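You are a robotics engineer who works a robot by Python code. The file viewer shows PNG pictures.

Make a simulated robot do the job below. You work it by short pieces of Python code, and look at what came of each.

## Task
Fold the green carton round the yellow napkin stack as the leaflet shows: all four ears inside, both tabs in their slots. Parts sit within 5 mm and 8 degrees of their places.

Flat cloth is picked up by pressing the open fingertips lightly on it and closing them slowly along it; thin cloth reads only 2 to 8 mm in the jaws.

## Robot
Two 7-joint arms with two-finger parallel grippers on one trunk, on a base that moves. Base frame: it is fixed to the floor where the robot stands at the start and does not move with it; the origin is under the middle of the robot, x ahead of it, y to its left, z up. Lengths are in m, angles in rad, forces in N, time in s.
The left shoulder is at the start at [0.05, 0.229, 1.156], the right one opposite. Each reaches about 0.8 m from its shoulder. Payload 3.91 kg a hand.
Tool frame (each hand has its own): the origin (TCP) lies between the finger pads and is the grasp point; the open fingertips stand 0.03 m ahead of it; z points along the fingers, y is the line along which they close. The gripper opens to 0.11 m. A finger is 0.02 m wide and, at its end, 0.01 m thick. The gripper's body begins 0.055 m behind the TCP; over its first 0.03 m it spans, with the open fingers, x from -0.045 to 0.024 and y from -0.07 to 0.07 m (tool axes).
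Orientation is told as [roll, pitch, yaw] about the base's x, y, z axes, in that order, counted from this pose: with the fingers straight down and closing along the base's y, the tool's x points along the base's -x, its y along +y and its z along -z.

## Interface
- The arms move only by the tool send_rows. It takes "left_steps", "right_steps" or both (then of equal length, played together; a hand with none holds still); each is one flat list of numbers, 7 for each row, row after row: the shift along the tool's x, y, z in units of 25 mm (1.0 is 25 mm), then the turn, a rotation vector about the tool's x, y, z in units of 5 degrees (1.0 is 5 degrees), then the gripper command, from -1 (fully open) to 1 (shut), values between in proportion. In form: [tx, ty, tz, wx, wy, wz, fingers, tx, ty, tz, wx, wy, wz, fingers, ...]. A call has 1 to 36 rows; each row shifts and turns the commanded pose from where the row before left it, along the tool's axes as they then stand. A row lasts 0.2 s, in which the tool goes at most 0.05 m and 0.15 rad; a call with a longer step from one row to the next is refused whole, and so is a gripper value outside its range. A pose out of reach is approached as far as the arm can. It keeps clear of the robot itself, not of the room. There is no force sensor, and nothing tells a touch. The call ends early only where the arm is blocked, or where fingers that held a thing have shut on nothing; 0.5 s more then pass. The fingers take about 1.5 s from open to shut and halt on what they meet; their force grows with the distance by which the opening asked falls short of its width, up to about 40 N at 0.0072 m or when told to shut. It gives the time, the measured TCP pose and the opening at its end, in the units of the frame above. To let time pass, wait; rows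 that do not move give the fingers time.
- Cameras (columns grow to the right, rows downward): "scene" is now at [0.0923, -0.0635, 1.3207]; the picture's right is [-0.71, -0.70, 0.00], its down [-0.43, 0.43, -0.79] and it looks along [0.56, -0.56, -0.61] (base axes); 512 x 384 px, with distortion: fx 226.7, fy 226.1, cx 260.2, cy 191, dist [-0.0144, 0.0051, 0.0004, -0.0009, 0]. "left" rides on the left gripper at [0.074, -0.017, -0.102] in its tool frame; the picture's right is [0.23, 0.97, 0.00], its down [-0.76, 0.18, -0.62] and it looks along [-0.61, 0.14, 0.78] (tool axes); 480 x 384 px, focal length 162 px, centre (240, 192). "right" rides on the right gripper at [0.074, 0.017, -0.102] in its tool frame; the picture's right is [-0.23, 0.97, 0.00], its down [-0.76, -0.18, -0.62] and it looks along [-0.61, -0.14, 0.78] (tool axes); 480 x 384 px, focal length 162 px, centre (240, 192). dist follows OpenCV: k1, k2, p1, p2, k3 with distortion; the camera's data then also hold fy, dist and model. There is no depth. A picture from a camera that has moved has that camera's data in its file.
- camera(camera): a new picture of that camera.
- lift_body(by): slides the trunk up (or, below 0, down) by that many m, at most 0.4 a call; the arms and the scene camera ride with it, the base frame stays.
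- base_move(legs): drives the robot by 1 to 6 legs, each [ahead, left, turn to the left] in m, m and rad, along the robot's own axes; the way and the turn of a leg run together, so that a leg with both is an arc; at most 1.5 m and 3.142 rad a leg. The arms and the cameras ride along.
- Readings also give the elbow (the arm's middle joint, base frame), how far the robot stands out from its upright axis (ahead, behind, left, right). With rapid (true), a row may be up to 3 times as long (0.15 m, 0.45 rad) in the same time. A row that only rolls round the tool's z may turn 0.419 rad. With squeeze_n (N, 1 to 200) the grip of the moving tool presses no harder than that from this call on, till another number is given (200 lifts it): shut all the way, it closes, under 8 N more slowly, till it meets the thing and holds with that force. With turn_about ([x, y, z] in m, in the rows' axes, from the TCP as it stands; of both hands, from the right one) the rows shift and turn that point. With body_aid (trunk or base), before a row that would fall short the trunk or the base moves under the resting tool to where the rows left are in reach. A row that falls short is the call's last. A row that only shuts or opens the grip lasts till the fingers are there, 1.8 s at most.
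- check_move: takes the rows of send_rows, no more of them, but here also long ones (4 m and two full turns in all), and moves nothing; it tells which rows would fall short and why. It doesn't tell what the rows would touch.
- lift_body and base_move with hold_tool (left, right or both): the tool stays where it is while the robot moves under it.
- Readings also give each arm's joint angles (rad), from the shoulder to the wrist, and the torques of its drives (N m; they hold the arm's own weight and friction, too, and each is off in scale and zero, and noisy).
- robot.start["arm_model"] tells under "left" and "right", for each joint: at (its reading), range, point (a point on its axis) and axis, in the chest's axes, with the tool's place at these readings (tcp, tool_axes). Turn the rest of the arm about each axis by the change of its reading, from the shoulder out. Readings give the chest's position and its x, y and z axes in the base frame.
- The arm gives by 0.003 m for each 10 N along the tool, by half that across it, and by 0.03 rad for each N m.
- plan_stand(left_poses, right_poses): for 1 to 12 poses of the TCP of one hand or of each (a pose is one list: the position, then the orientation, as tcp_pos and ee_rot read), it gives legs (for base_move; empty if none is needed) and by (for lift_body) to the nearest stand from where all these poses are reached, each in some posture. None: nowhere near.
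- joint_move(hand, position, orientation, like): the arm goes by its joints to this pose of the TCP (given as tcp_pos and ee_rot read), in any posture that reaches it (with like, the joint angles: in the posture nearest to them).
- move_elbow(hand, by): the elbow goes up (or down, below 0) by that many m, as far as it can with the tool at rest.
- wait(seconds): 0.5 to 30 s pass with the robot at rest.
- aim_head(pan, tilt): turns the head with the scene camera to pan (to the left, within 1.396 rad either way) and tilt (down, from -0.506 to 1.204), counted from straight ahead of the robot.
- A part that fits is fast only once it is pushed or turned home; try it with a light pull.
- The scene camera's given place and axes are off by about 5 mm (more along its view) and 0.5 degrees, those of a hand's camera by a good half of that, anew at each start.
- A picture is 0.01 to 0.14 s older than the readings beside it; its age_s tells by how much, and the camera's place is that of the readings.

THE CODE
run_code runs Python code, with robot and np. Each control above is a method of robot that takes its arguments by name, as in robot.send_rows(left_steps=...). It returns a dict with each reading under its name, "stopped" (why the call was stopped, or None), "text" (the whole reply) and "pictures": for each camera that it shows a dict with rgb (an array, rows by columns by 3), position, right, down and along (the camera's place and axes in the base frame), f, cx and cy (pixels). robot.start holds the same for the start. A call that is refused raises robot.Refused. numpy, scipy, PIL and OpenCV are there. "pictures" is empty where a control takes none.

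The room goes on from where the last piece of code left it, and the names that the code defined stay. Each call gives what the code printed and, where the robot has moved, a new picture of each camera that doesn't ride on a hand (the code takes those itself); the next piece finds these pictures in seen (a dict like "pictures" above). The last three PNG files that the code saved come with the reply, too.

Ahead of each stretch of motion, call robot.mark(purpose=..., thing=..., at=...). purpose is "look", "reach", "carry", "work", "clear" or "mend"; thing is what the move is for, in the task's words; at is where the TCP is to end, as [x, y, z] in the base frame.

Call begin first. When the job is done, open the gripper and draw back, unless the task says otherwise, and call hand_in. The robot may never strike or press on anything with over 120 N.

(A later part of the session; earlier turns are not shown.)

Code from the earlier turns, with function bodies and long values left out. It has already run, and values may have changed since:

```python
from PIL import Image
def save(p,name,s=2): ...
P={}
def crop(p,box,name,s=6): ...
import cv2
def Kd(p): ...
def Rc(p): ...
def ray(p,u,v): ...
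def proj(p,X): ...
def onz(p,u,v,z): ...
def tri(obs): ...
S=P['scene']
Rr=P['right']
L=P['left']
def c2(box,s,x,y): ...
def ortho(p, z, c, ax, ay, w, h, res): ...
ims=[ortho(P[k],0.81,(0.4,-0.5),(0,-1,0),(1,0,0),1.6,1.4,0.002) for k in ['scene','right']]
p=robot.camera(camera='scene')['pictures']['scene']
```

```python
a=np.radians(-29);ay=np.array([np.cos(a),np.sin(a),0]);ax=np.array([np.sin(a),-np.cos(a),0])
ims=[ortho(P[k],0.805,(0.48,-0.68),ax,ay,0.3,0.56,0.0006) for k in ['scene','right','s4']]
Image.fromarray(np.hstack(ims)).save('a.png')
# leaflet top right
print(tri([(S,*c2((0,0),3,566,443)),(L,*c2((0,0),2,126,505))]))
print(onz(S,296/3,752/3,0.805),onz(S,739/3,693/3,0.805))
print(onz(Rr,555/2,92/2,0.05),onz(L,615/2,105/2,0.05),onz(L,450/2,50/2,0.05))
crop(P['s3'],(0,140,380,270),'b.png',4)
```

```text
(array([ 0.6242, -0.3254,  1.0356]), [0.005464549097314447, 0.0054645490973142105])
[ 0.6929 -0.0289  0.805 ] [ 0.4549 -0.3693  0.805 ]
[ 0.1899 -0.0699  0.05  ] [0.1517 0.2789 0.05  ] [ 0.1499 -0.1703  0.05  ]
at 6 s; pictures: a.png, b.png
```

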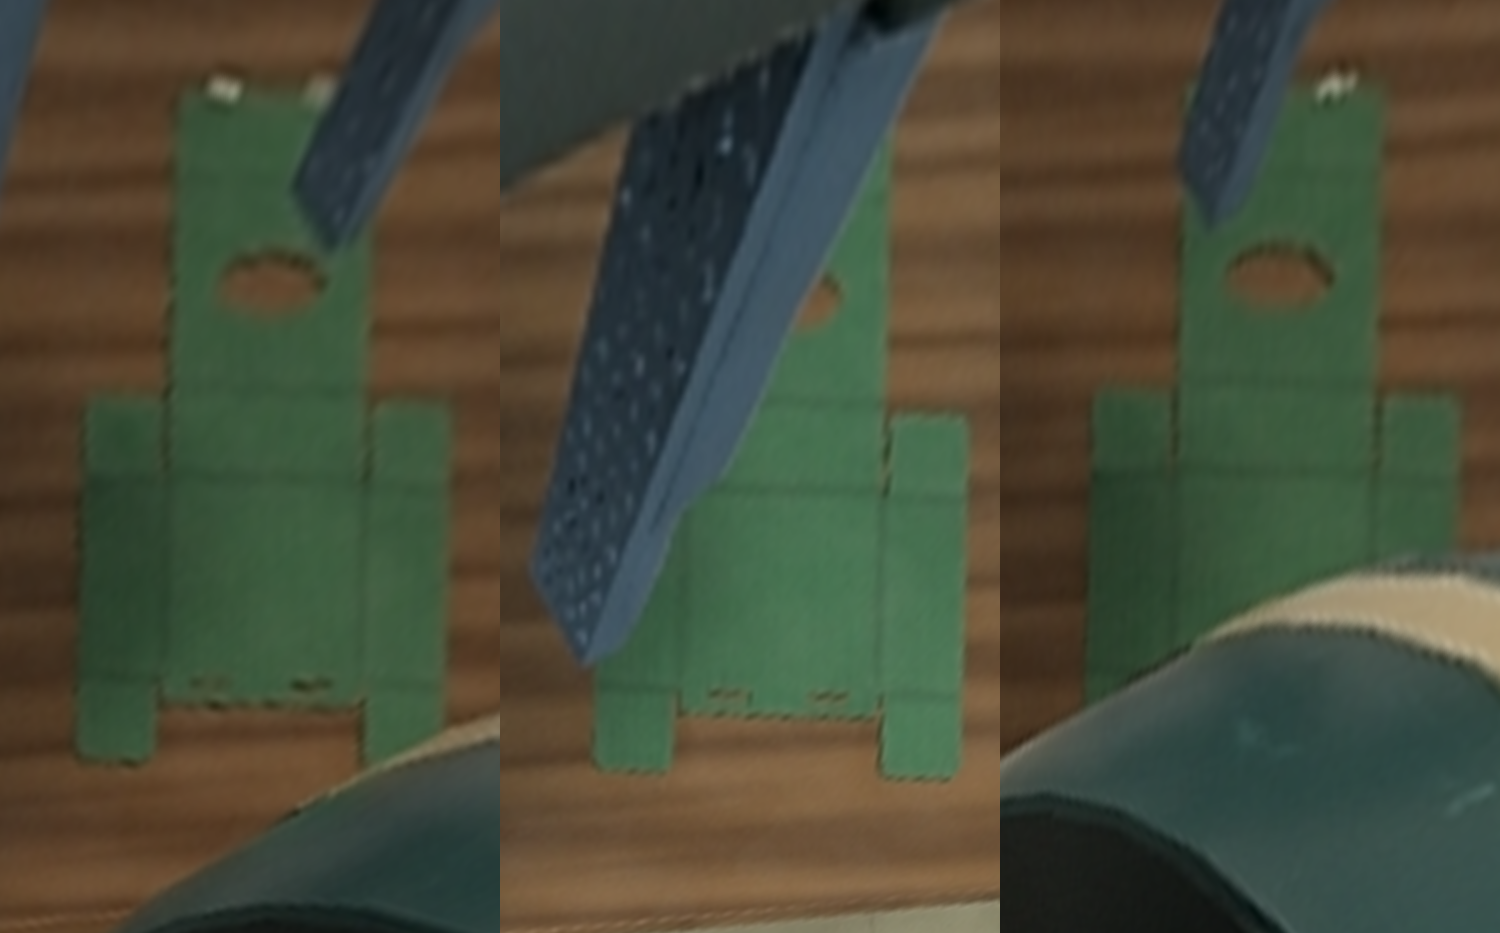

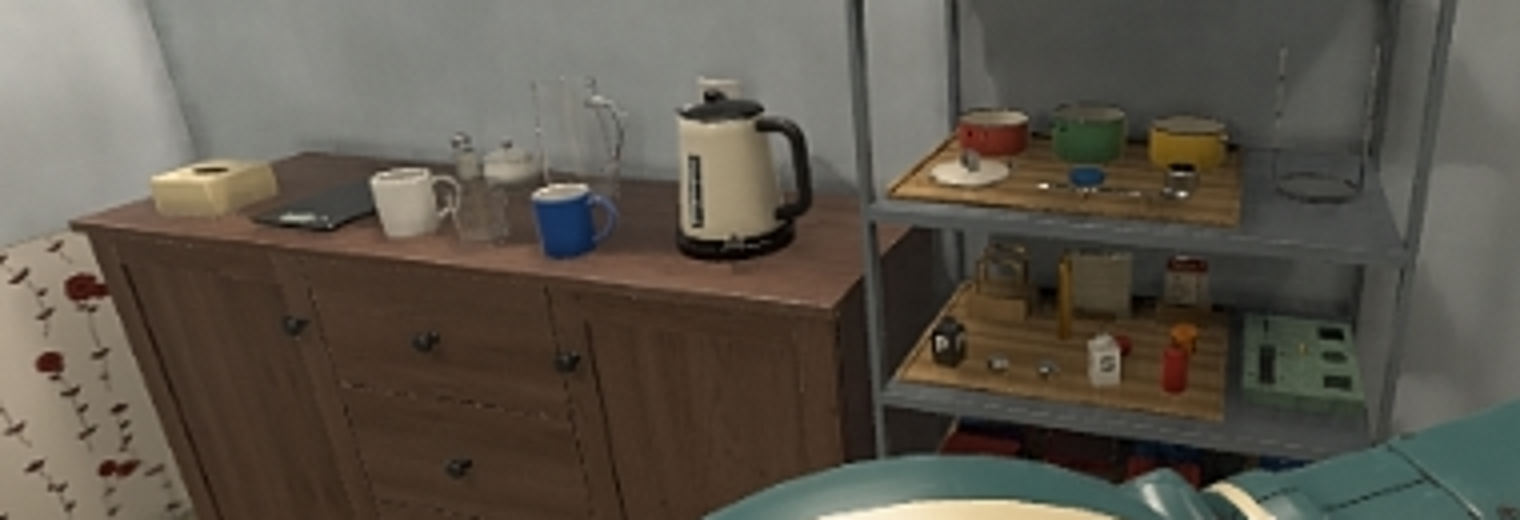

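```python
def leg_to(cur,goal):
    th=goal[2]-cur[2];c,s=np.cos(cur[2]),np.sin(cur[2])
    d=np.array([[c,s],[-s,c]])@(np.array(goal[:2])-np.array(cur[:2]))
    if abs(th)<1e-6: return [float(d[0]),float(d[1]),0.]
    V=np.array([[np.sin(th),-(1-np.cos(th))],[1-np.cos(th),np.sin(th)]])/th
    v=np.linalg.solve(V,d);return [float(v[0]),float(v[1]),float(th)]
robot.mark(purpose="reach",thing="green carton",at=[0.29,-0.64,1.0955])
robot.aim_head(pan=0.2,tilt=0.85)
r=robot.base_move(legs=[leg_to([0,0,0],[0.016,-0.424,np.radians(-30)])])
print(r['text'])
def shots(tag,cs=('scene','left','right'),sv=True):
    for c in cs:
        p=robot.camera(camera=c)['pictures'][c];P[tag+c[0]]=p
        if sv: save(p,c+'.png',3 if c=='scene' else 2)
shots('1')
```

```text
t: 12.4
left_tcp_pos: [0.2908, -0.6439, 1.0961]
left_ee_rot: [0.0, 0.0, -0.529]
left_width: 0.1097
left_joint angles: [1.812, 0.122, -1.398, 1.721, -1.302, 1.73, -1.501]
left_joint torques: [11.23, 0.66, 6.14, 0.07, 0.11, -0.05, -0.11]
left_elbow: [0.4411, -0.3915, 1.2341]
right_tcp_pos: [0.1096, -0.8325, 1.1433]
right_ee_rot: [-0.001, -0.001, -0.528]
right_width: 0.1103
right_joint angles: [-0.086, 1.96, 0.606, 2.231, -0.949, 1.698, -2.302]
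right_joint torques: [4.91, 7.8, 4.13, -3.42, 0.03, 0.04, 0.01]
right_elbow: [-0.1776, -0.909, 1.2854]
trunk travel left (down, up): [-0.376, 0.127]
robot x, y, heading: [0.0116, -0.4267, -0.528]
stands out: [0.413, 0.295, 0.299, 0.584]
chest position: [0.0133, -0.4278, 1.1566]
chest axes: [[0.8638, -0.5039, -0.0004], [0.5039, 0.8638, 0.0], [0.0003, -0.0002, 1.0]]
head pan, tilt: [0.199, 0.852]
at 12 s; pictures: scene, scene.png, left.png, right.png
```

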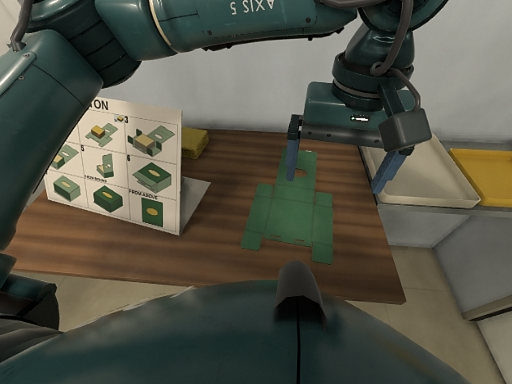

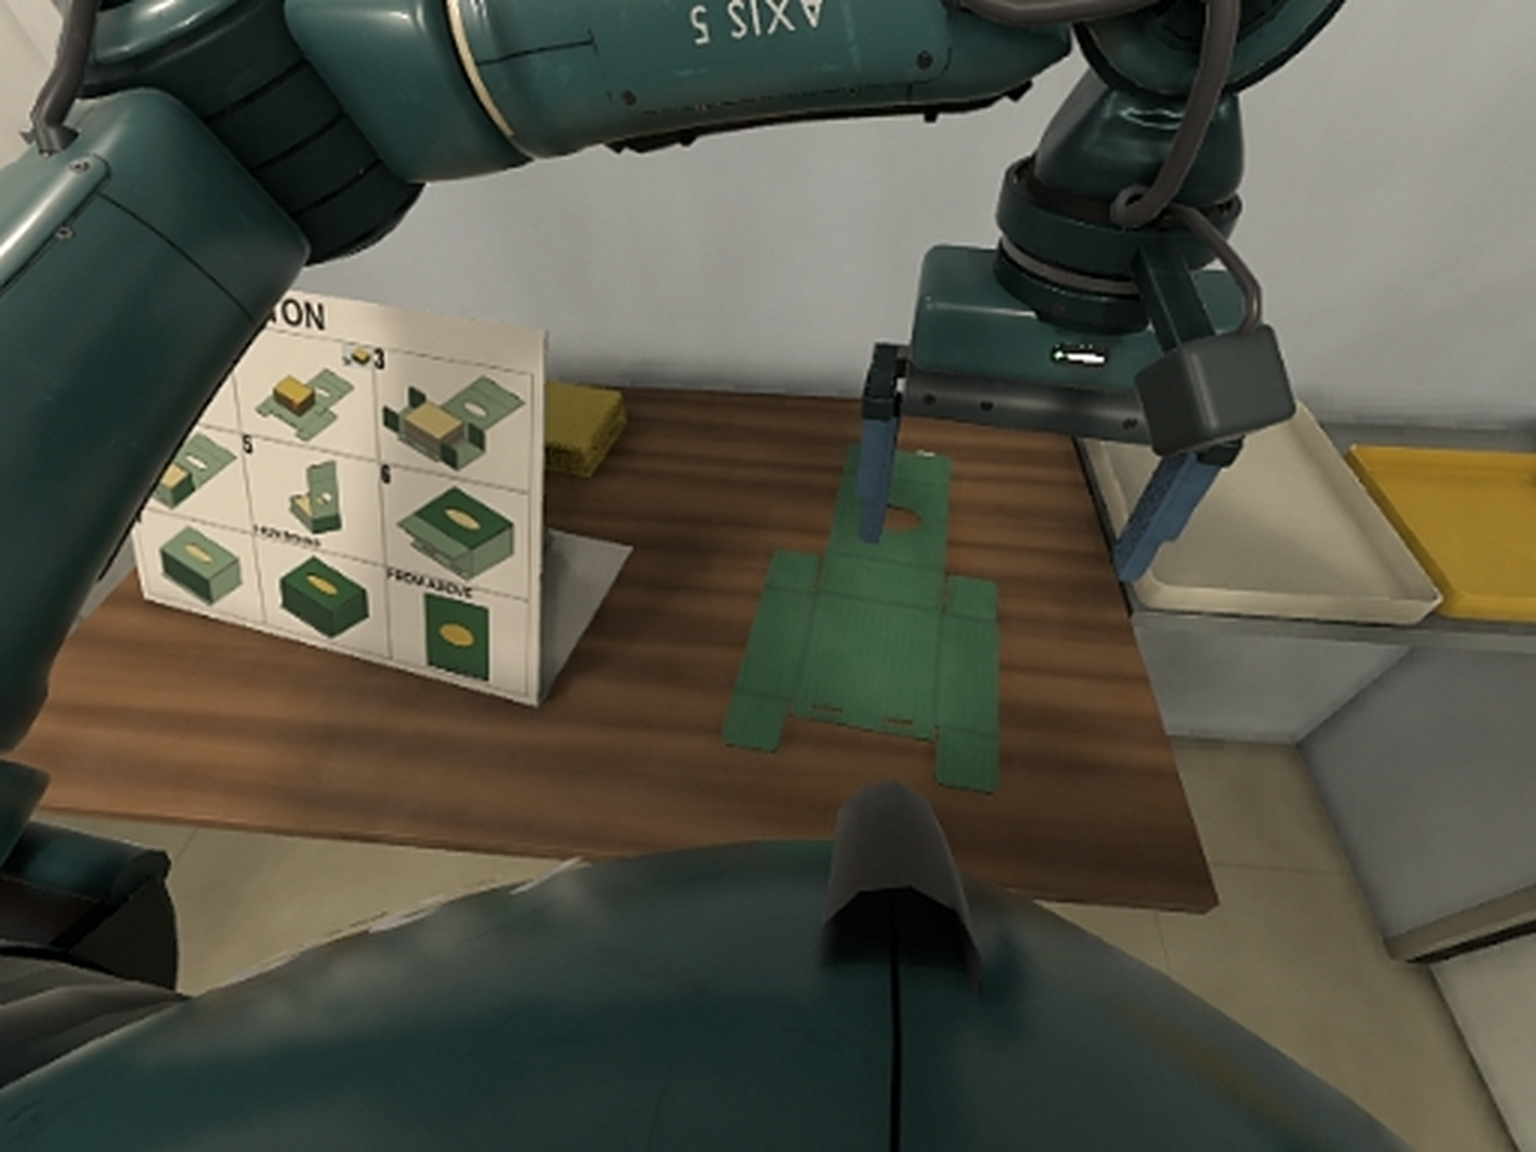

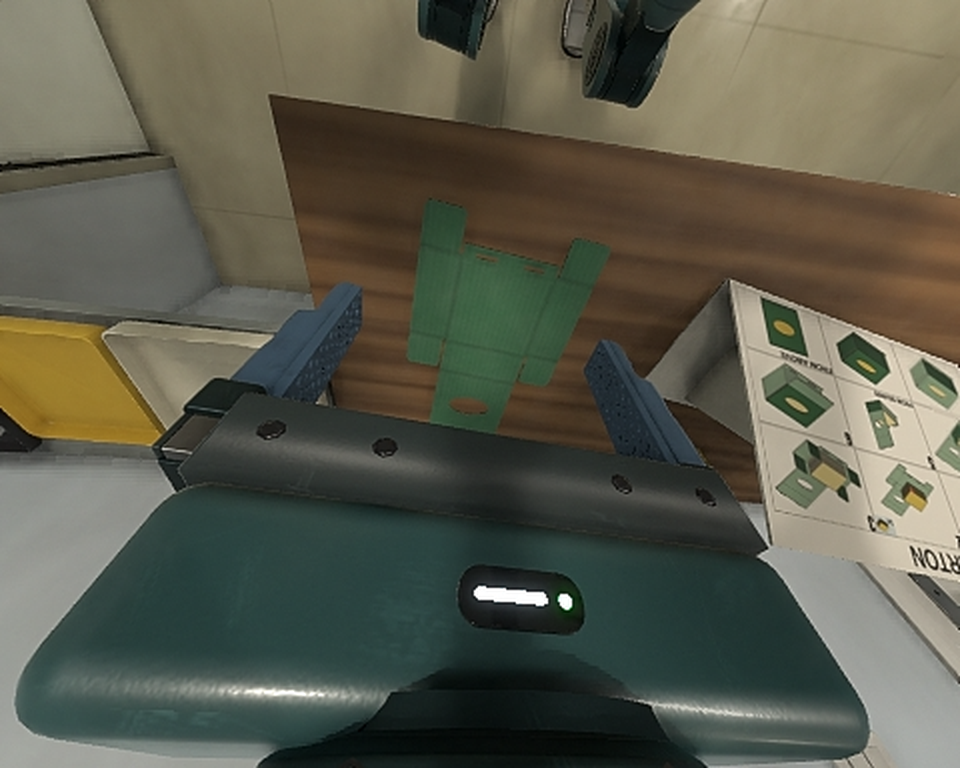

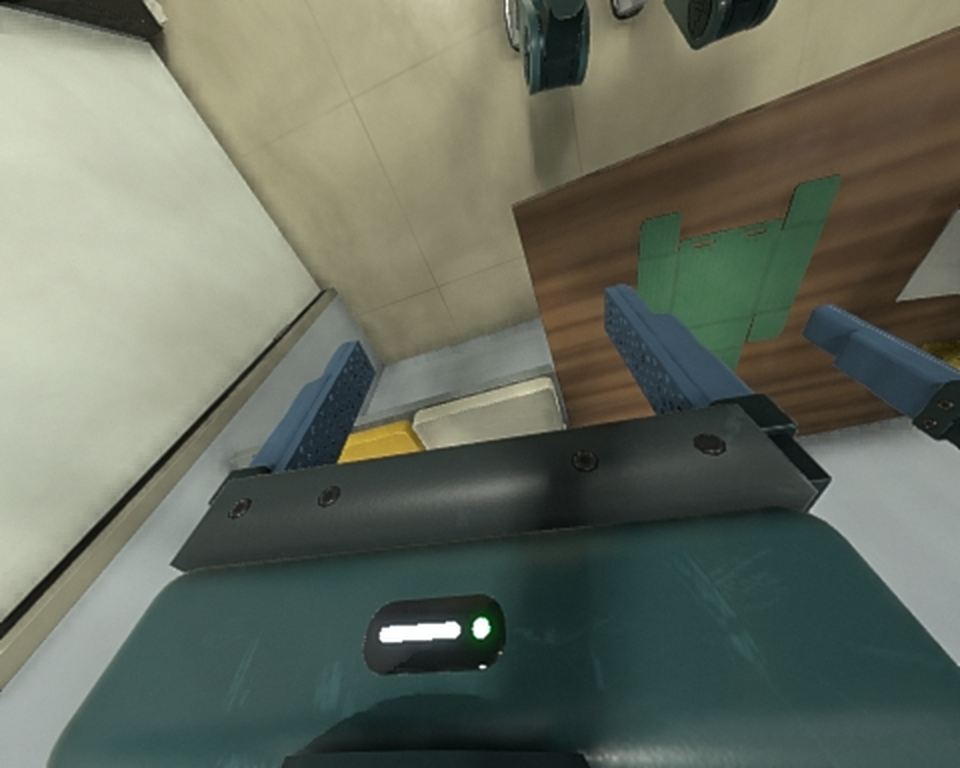

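```python
def avg(c,n=6):
    ps=[robot.camera(camera=c)['pictures'][c] for i in range(n)]
    p=dict(ps[-1]);p['rgb']=np.clip(np.mean([q['rgb'].astype(float) for q in ps],0),0,255).round().astype(np.uint8);return p
for c in ['scene','left','right']: P['1'+c[0]]=avg(c)
crop(P['1s'],(40,90,230,240),'a.png',8)
crop(P['1s'],(230,140,350,275),'b.png',8)
crop(P['1l'],(190,85,320,220),'c.png',8)
```

```text
at 12 s; pictures: a.png, b.png, c.png
```

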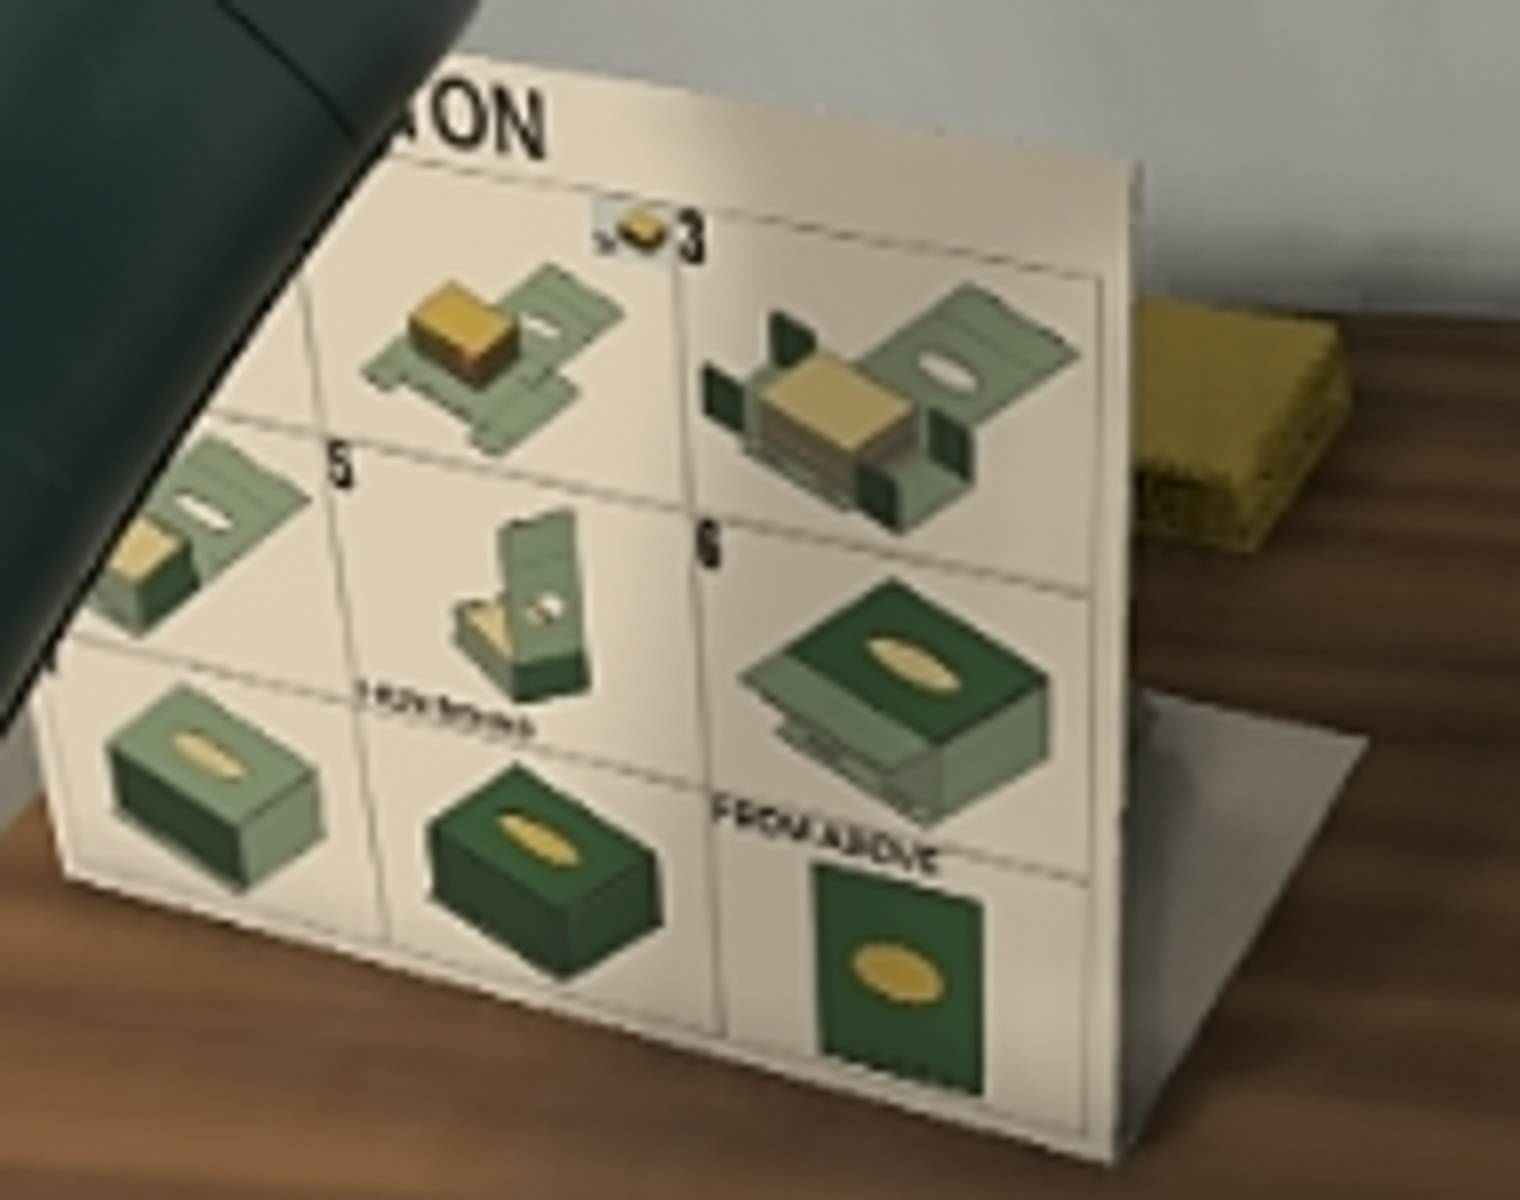

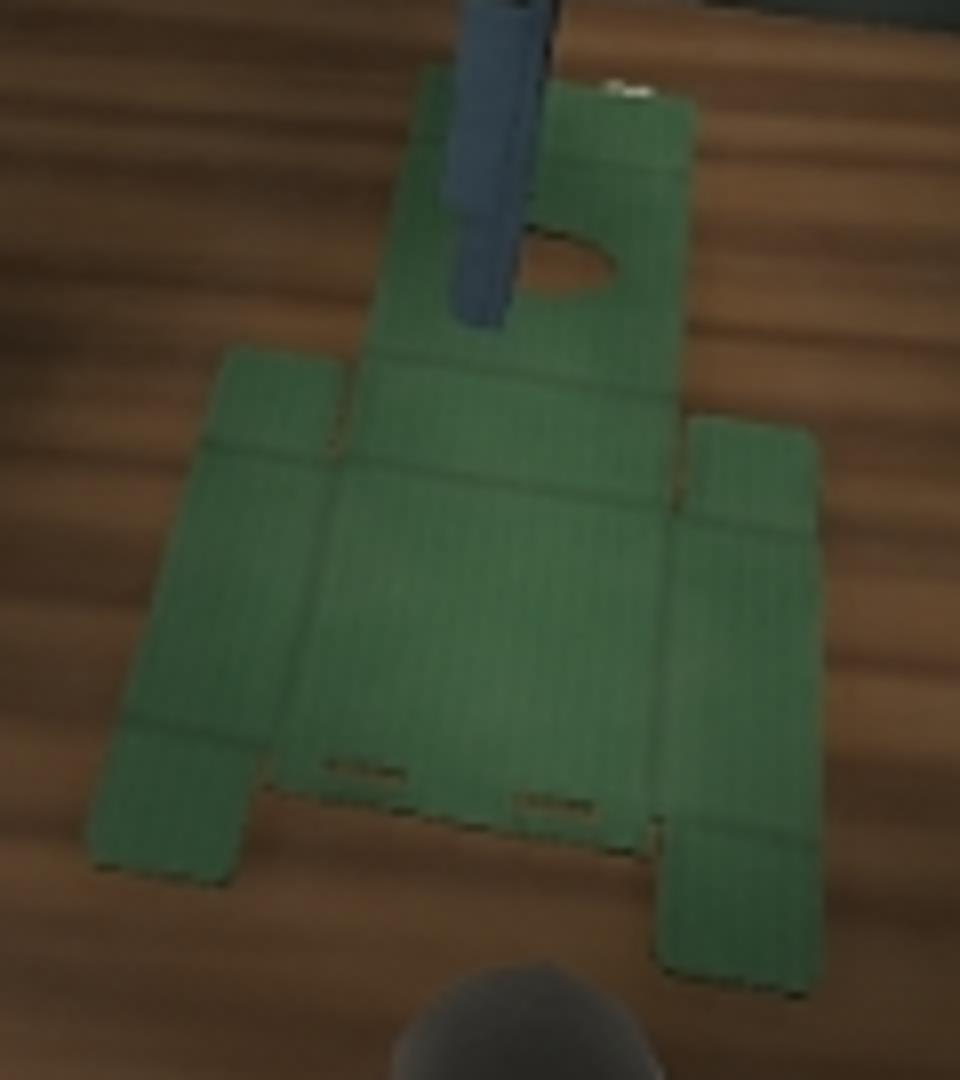

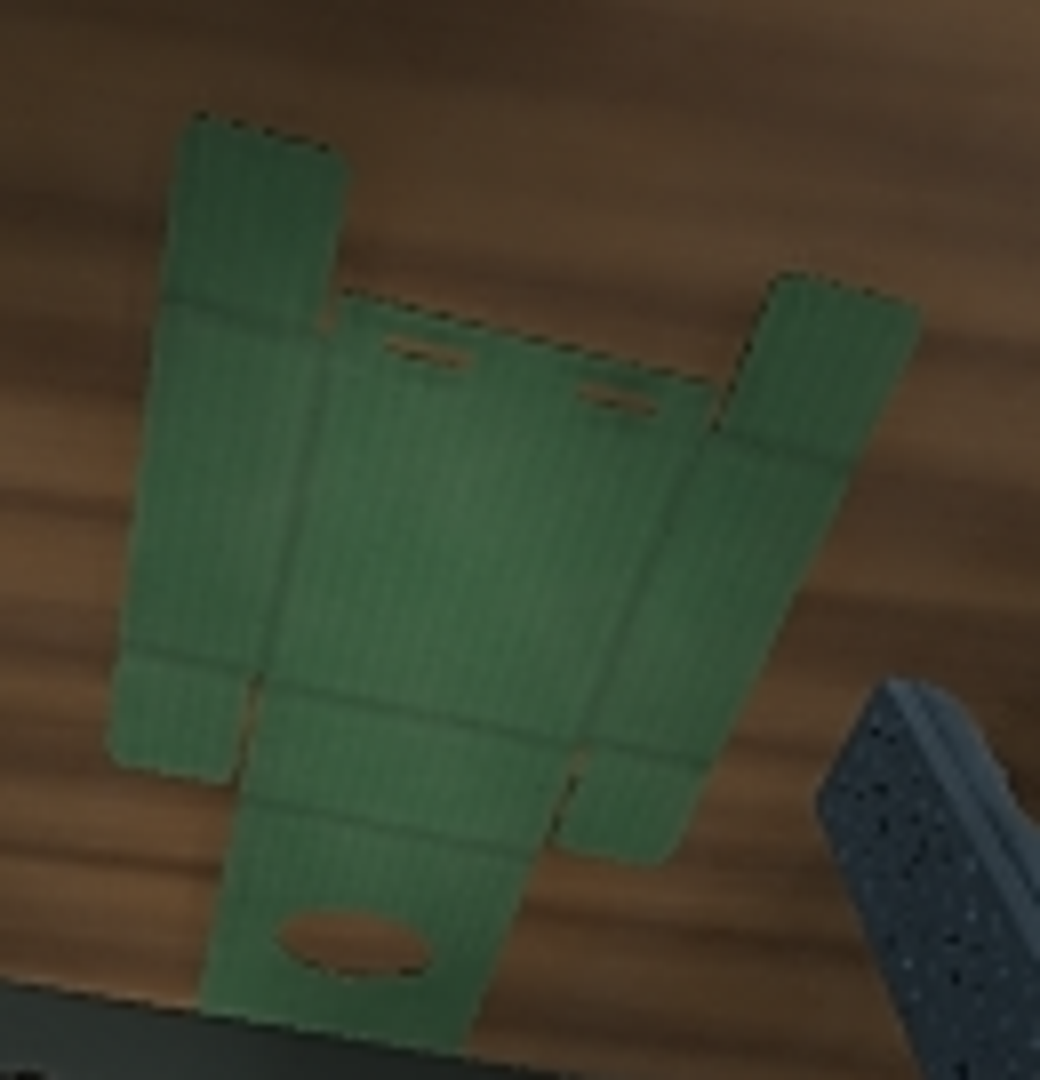

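```python
crop(P['1r'],(305,75,435,195),'a.png',8)
crop(P['1r'],(420,140,480,220),'b.png',10)
s_=dict(BL=(340,459),BR=(671,510),LL=(362,353),LR=(679,399),WLB=(198,441),WLF=(121,718),WRB=(820,538),WRF=(821,848),FL=(270,787),FR=(645,853))
l_=dict(BR=(260,679),BL=(580,748),LR=(240,796),LL=(537,858),WRB=(122,646),WRF=(162,294),WLB=(712,768),WLF=(853,468),FR=(341,291),FL=(719,388))
for k in s_: print(k,tri([(P['1s'],*c2((230,140),8,*s_[k])),(P['1l'],*c2((190,85),8,*l_[k]))]))
a=np.radians(-30);ay=np.array([np.cos(a),np.sin(a),0]);ax=np.array([np.sin(a),-np.cos(a),0])
ims=[ortho(P[k],0.805,(0.48,-0.69),ax,ay,0.3,0.56,0.0006) for k in ['1s','1l','1r']]
Image.fromarray(np.hstack(ims)).save('c.png')
```

```text
BL (array([ 0.4974, -0.6362,  0.7958]), [0.00455948457728332, 0.004559484577283254])
BR (array([ 0.4303, -0.7353,  0.8055]), [0.005872986042468508, 0.005872986042468503])
LL (array([ 0.5486, -0.6647,  0.79  ]), [0.004654657313179541, 0.004654657313179765])
LR (array([ 0.4742, -0.7606,  0.8073]), [0.005722539896165772, 0.005722539896165715])
WLB (array([ 0.5231, -0.5904,  0.7938]), [0.005045131646758335, 0.005045131646758309])
WLF (array([ 0.4147, -0.5303,  0.8018]), [0.004710547936420159, 0.004710547936420187])
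WRB (array([ 0.3968, -0.7706,  0.8183]), [0.004709577851783972, 0.004709577851784039])
WRF (array([ 0.2983, -0.7135,  0.8152]), [0.004129708031638951, 0.004129708031639254])
FL (array([ 0.3762, -0.5671,  0.8025]), [0.004204034343719418, 0.004204034343719487])
FR (array([ 0.3148, -0.6656,  0.8098]), [0.005234281199044637, 0.005234281199044547])
at 12 s; pictures: a.png, b.png, c.png
```

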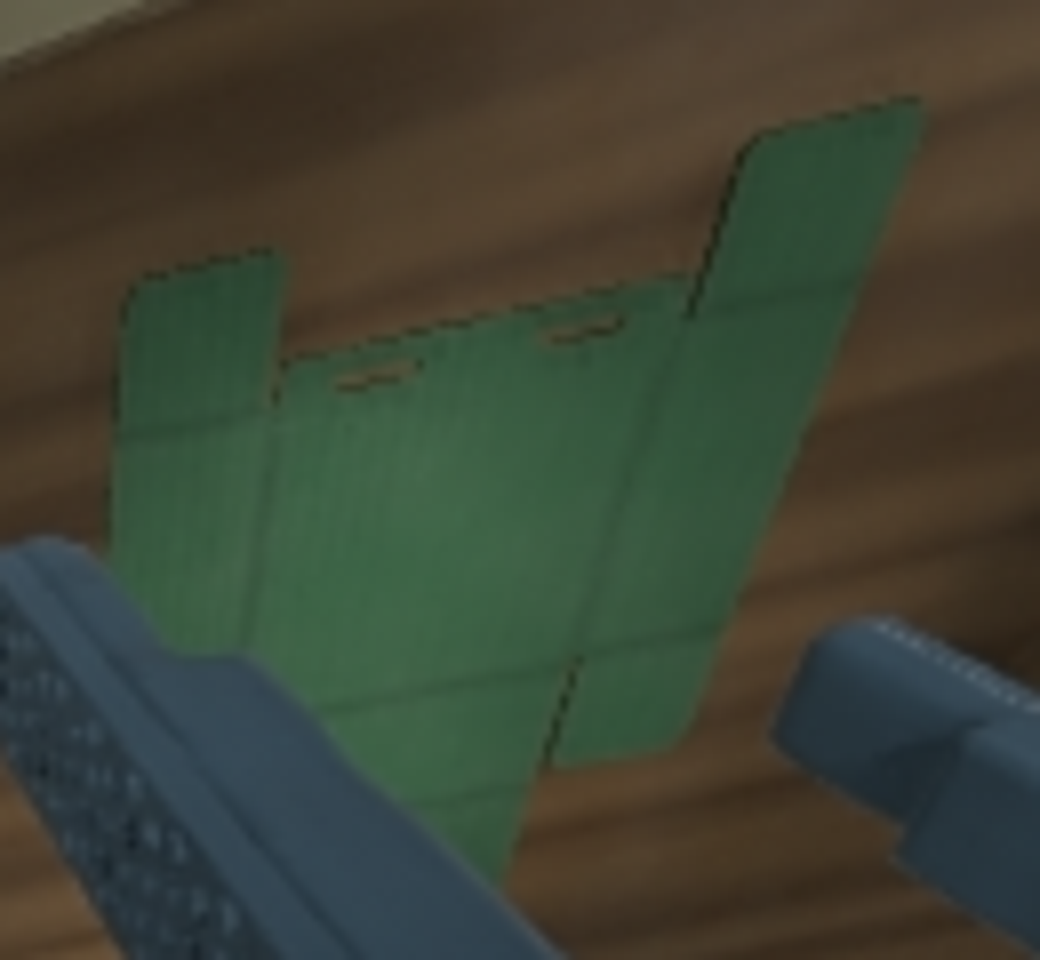

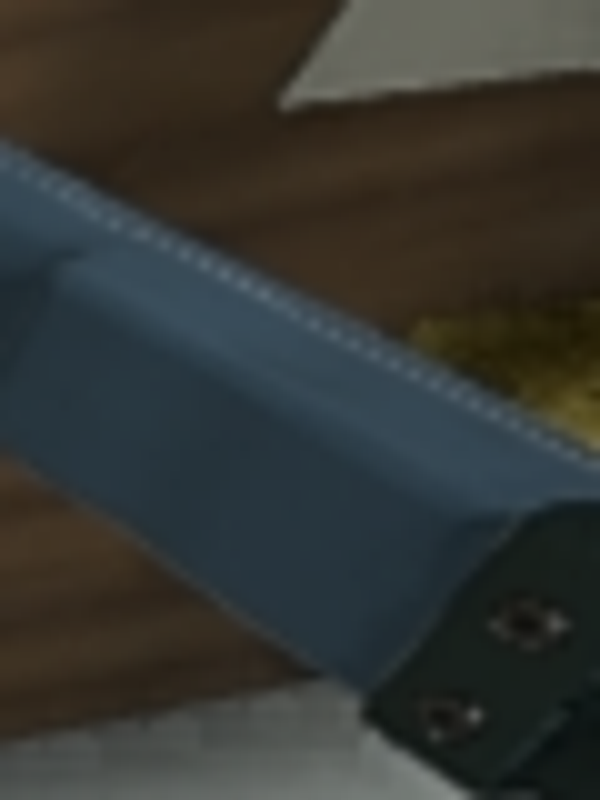

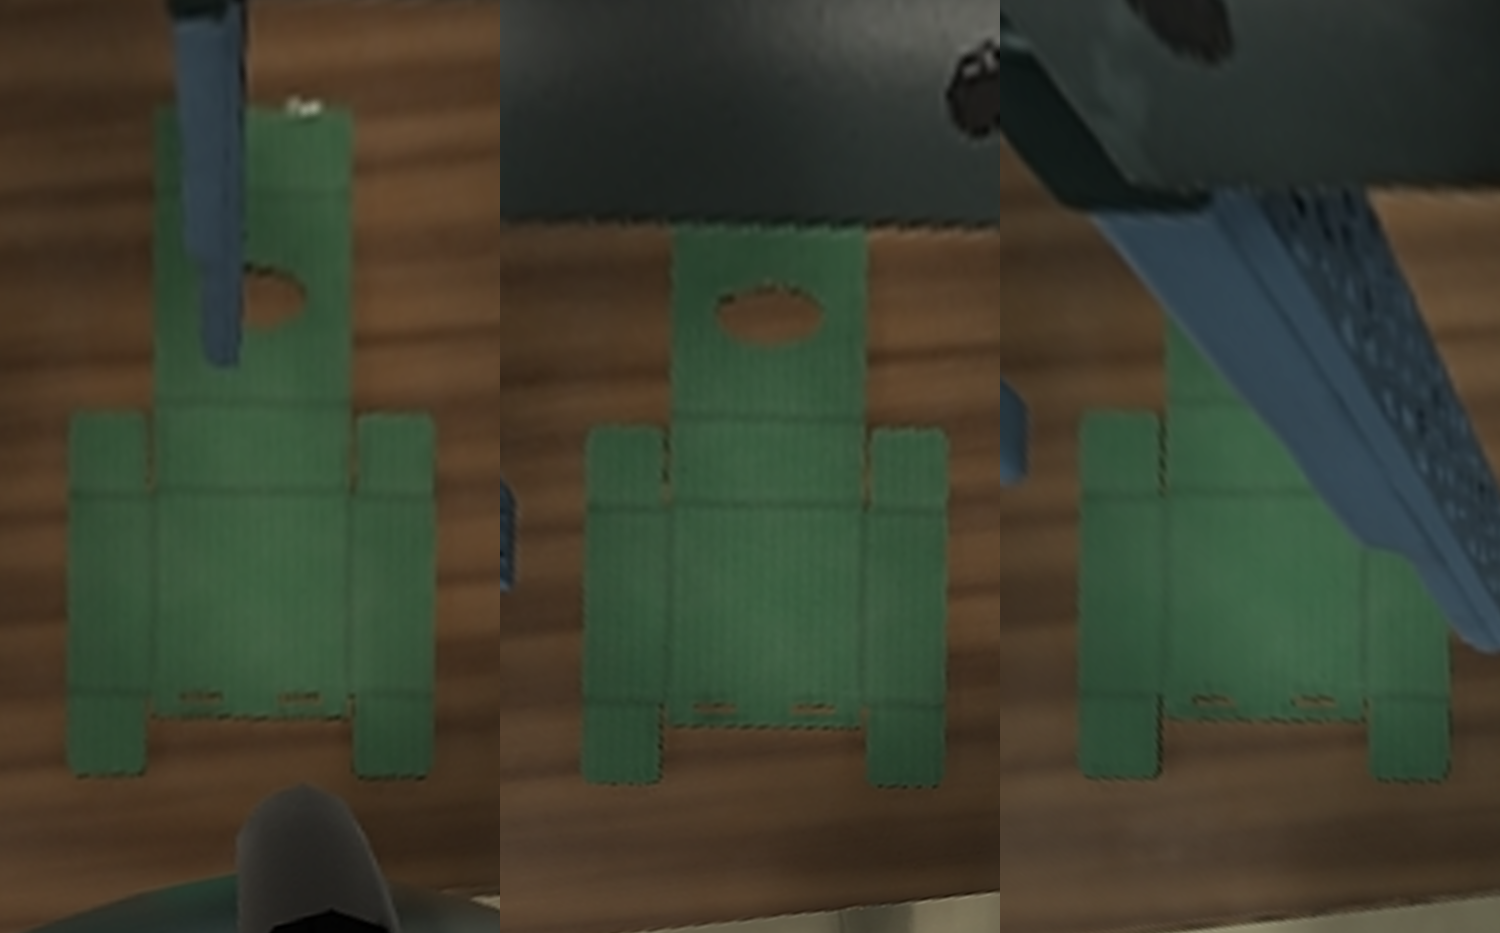

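```python
def crops(lst,name,s=10):
    ims=[]
    for p,box in lst:
        im=Image.fromarray(p['rgb']).crop(box); ims.append(np.array(im.resize((im.width*s,im.height*s),Image.BICUBIC)))
    h=max(i.shape[0] for i in ims)
    im=np.hstack([np.pad(i,((0,h-i.shape[0]),(0,0),(0,0))) for i in ims])
    im=(255*(im/255.)**0.7).astype(np.uint8)
    Image.fromarray(im).save(name)
crops([(P['1l'],(110,130,190,210)),(P['1l'],(280,160,360,240))],'a.png')
crops([(P['1r'],(120,160,200,240)),(P['1r'],(295,135,375,215))],'b.png')
crops([(P['1s'],(270,110,320,200)),(P['1s'],(360,110,420,200)),(P['scene'],(225,120,275,210))],'c.png')
```

```text
at 12 s; pictures: a.png, b.png, c.png
```

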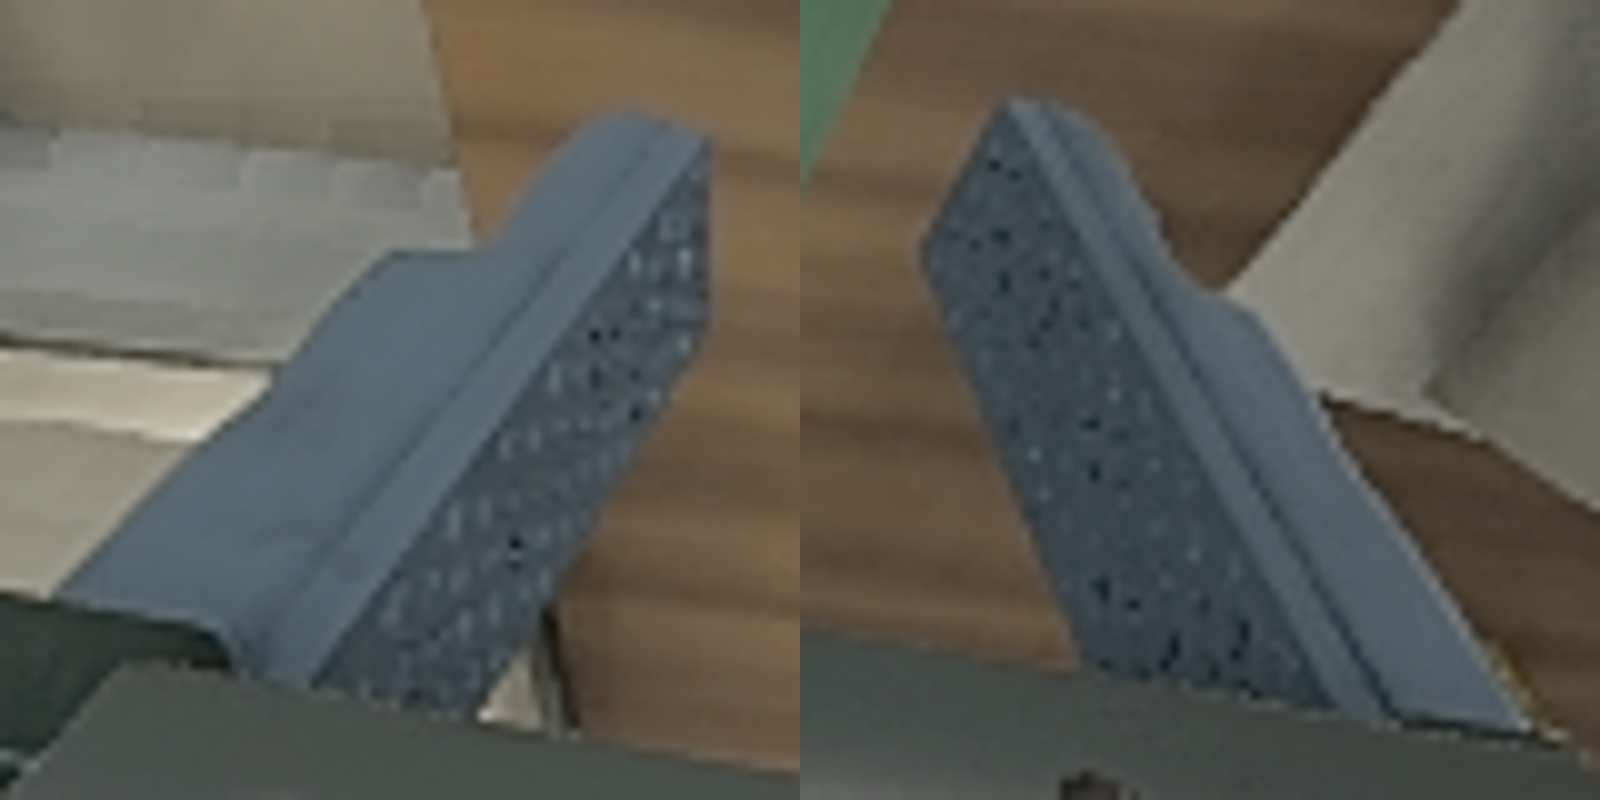

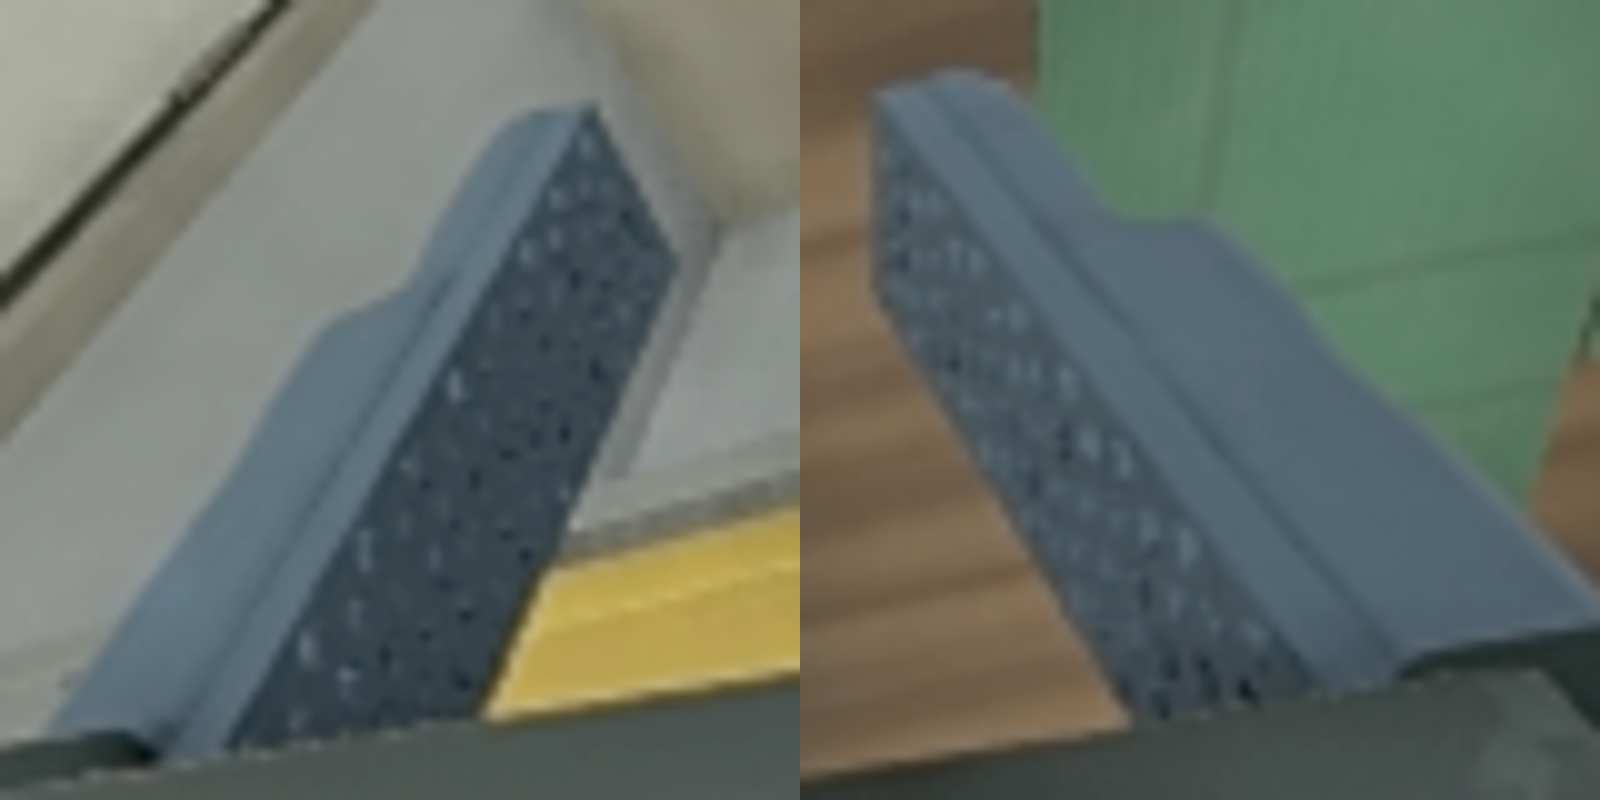

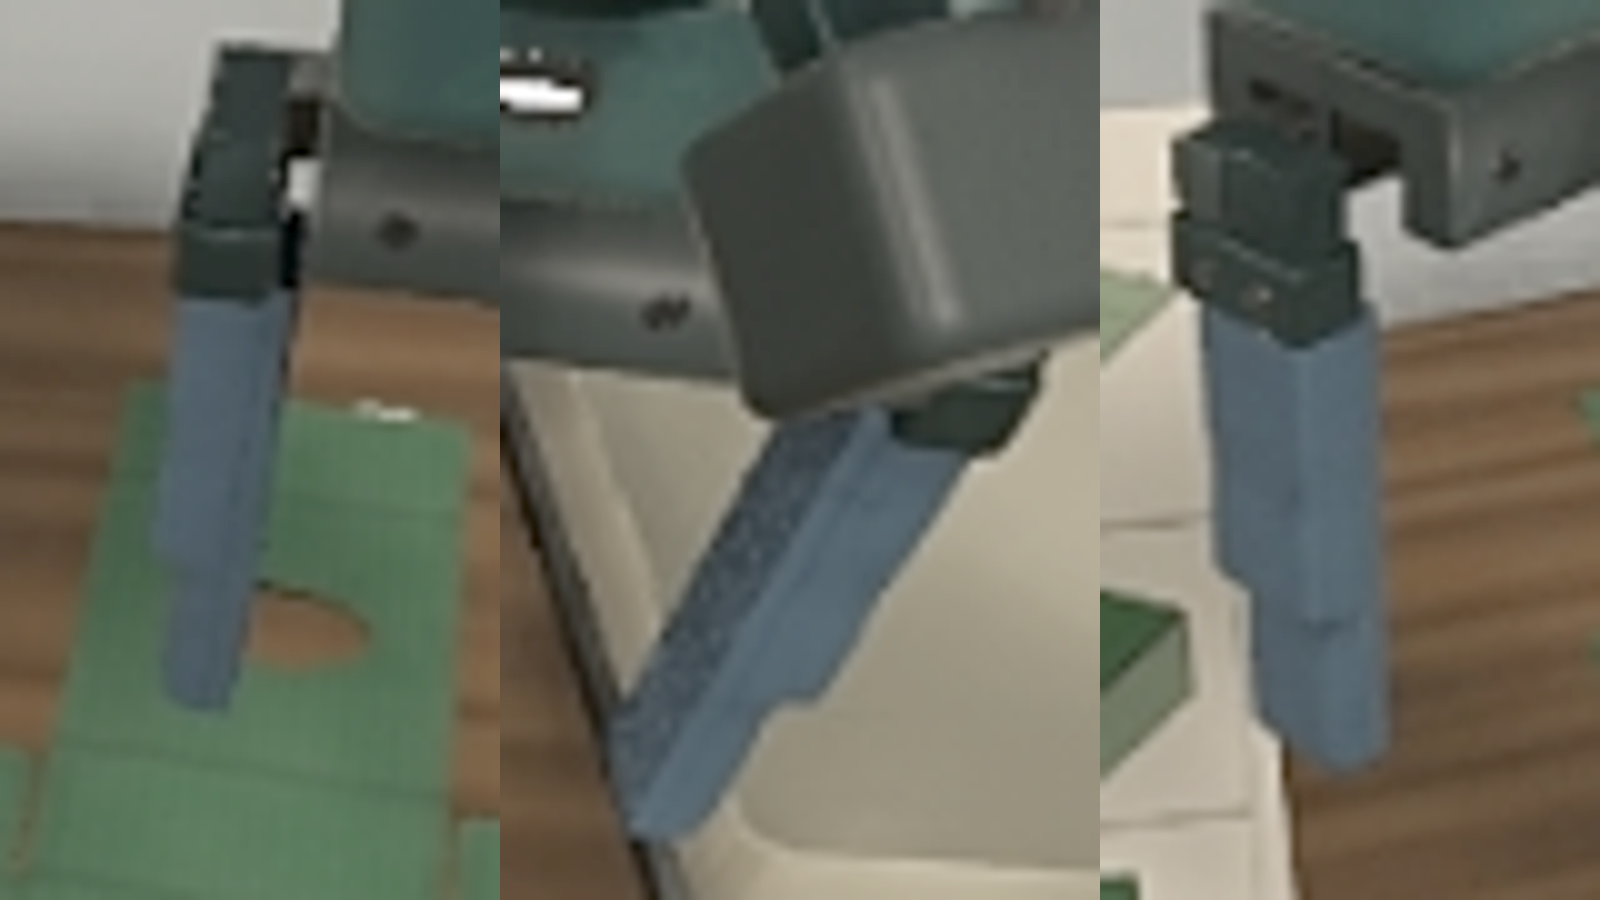

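```python
from scipy.spatial.transform import Rotation as Rot
from scipy.optimize import least_squares
R0=np.diag([-1.,1,-1])
def toolR(rpy): return Rot.from_euler('xyz',rpy).as_matrix()@R0
def rpy_of(R): return Rot.from_matrix(R@R0.T).as_euler('xyz')
rd1=robot.camera(camera='scene'); print([k for k in rd1.keys()]); print(rd1['text'])
rd0=robot.start
```

```text
['stopped', 'text', 'taken', 'pictures']
taken
at 12 s; pictures: none, as the robot has not moved
```

```python
rd1=r
CAM={'scene':'s','s2':'s','s4':'s','1s':'s','left':'l','1l':'l','right':'r','1r':'r'}
OBS=[]  # (pic,name,u,v,sigma)
def add(pic,box,s,d,sig=0.4):
    for k,(x,y) in d.items(): OBS.append((pic,k,*c2(box,s,x,y),sig))
add('1s',(230,140),8,s_);add('1l',(190,85),8,l_)
add('1r',(305,75),8,dict(BL=(581,655),LL=(542,778),WLB=(721,630),WLF=(863,280),WRF=(117,438),FL=(694,272),FR=(283,364)))
add('scene',(250,110),7,dict(BL=(283,543),BR=(485,513),LL=(250,497),LR=(447,470),FL=(385,715),FR=(607,668),WLF=(278,712),WLB=(203,563),WRB=(556,503),WRF=(675,640)),0.7)
add('right',(0,70),5,dict(FR=(582,385),FL=(800,438),WRF=(490,377),WRB=(530,550),BR=(611,567),LR=(621,625),WLF=(886,480)),0.6)
add('scene',(0,0),3,dict(TNL=(182,980),LF=(739,693)),0.8);add('s2',(0,0),3,dict(TNL=(984,903)),0.8);add('right',(0,0),2,dict(TNL=(771,314),LF=(460,333),LB=(425,416),TNR=(31,177)),0.8);add('left',(0,0),2,dict(TNL=(541,361),LF=(189,234)),0.8)
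add('1s',(0,0),3,dict(TNR=(1219,904),LB=(633,546),LF=(538,707)),0.8);add('1l',(0,0),2,dict(TNR=(270,95),LF=(729,279)),0.8);add('1r',(0,0),2,dict(TNR=(512,207),LB=(896,301)),0.8);add('s4',(0,0),3,dict(LF=(357,930)),0.8)
FOBS=[] # (pic,reading,hand,sx,sy,u,v)
FOBS+=[('1l',rd1,'left',1,-1,*c2((110,130),10,712,138)),('1l',rd1,'left',-1,-1,*c2((110,130),10,712,325)),('1l',rd1,'left',1,1,*c2((280,160),10,205,102)),('1l',rd1,'left',-1,1,*c2((280,160),10,118,258)),
('1r',rd1,'right',1,-1,*c2((120,160),10,592,105)),('1r',rd1,'right',-1,-1,*c2((120,160),10,678,265)),('1r',rd1,'right',1,1,*c2((295,135),10,72,97)),('1r',rd1,'right',-1,1,*c2((295,135),10,72,292)),
('1s',rd1,'left',1,1,*c2((270,110),10,229,714)),('1s',rd1,'left',1,-1,*c2((360,110),10,130,836)),('1s',rd1,'left',-1,-1,*c2((360,110),10,108,730))]
def corr(p,e):
    q=dict(p);R=Rc(p);q['position']=p['position']+R.T@e[:3];R2=Rot.from_rotvec(e[3:]).as_matrix()@R
    q['right'],q['down'],q['along']=R2;return q
def bundle(extra_z=None,free3=()):
    names=sorted({o[1] for o in OBS});pics=sorted({o[0] for o in OBS})
    init={}
    for o in OBS: init.setdefault(o[1],onz(P[o[0]],o[2],o[3],0.805))
    def unpack(x):
        E={c:x[6*i:6*i+6] for i,c in enumerate('slr')};z=x[18];hw=x[19];tz=x[20]
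        pts={n:x[21+3*i:24+3*i] for i,n in enumerate(names)};o=21+3*len(names)
        N={n:x[o+6*i:o+6*i+6] for i,n in enumerate(pics)};return E,z,hw,tz,pts,N
    def f(x):
        E,z,hw,tz,pts,N=unpack(x);res=[]
        C={n:corr(P[n],E[CAM[n]]+N[n]) for n in pics}
        for pic,n,u,v,s in OBS: res+=list((proj(C[pic],pts[n])[0]-[u,v])/s)
        for pic,rd,h,sx,sy,u,v in FOBS:
            X=np.array(rd[h+'_tcp_pos'])+toolR(rd[h+'_ee_rot'])@[sx*hw,sy*rd[h+'_width']/2,tz]
            res+=list((proj(C[pic],X)[0]-[u,v])/0.5)
        for c,k in zip('slr',(1,.6,.6)): res+=list(E[c][:3]/(np.array([.004,.004,.007])*k))+list(E[c][3:]/(0.007*k))
        for n in pics: res+=list(N[n][:3]/0.0007)+list(N[n][3:]/0.001)
        for n in names:
            if n not in free3: res.append((pts[n][2]-z+(0.002 if n[0]=='T' else 0))/(0.002 if n in('LF','LB','TNL','TNR') else 0.0003))
        res+=[(hw-0.01)/0.0005,(tz-0.03)/0.001]
        if extra_z: res.append((z-extra_z)/0.0003)
        return np.array(res)
    x0=np.concatenate([np.zeros(18),[0.805,0.01,0.03]]+[init[n] for n in names]+[np.zeros(6*len(pics))])
    sol=least_squares(f,x0,x_scale=0.001,loss='soft_l1')
    cov=np.linalg.inv(sol.jac.T@sol.jac)
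    print('rms',np.sqrt(np.mean(sol.fun**2)),'max',np.abs(sol.fun).max(),'sz',np.sqrt(cov[18,18]))
    return unpack(sol.x)
E,zc,hw,tz,pts,N=bundle()
print(E,zc,hw,tz)
for k in pts: print(k,pts[k])
print(N)
```

```text
rms 0.5700174023540926 max 2.226747906586013 sz 0.001596683110331478
{'s': array([ 0.0076, -0.0005, -0.0002,  0.0073,  0.0005,  0.003 ]), 'l': array([-0.0005,  0.0015,  0.0005,  0.0048,  0.002 ,  0.0076]), 'r': array([ 0.0019, -0.0003,  0.0044, -0.0009,  0.0023,  0.0031])} 0.80032884297684 0.009422487098667845 0.030020106776636267
BL [ 0.4919 -0.6384  0.8004]
BR [ 0.4319 -0.7421  0.8003]
FL [ 0.3753 -0.5717  0.8003]
FR [ 0.3163 -0.6736  0.8003]
LB [ 0.6075 -0.4836  0.8011]
LF [ 0.451  -0.3727  0.7998]
LL [ 0.5378 -0.665   0.8004]
LR [ 0.4772 -0.7681  0.8003]
TNL [0.5277 0.0874 0.7976]
TNR [ 0.1404 -0.8064  0.7979]
WLB [ 0.5156 -0.5951  0.8003]
WLF [ 0.4133 -0.5346  0.8003]
WRB [ 0.4055 -0.7842  0.8003]
WRF [ 0.3013 -0.7237  0.8003]
{'1l': array([-0.0001,  0.0001,  0.0002,  0.0002,  0.0001,  0.0003]), '1r': array([-0.    , -0.    ,  0.0001, -0.    ,  0.0006,  0.0003]), '1s': array([ 0.    ,  0.0001, -0.    ,  0.0004,  0.0001, -0.0002]), 'left': array([ 0.    ,  0.    , -0.0002, -0.    ,  0.    , -0.0001]), 'right': array([ 0.0002,  0.    , -0.    , -0.    , -0.0005, -0.0001]), 's2': array([ 0.0001, -0.    , -0.    , -0.    , -0.0002,  0.0001]), 's4': array([-0.0001, -0.0001, -0.    , -0.0001,  0.0001, -0.0001]), 'scene': array([-0.    , -0.    ,  0.0001, -0.0002,  0.    ,  0.0003])}
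at 12 s; pictures: none, as the robot has not moved
```

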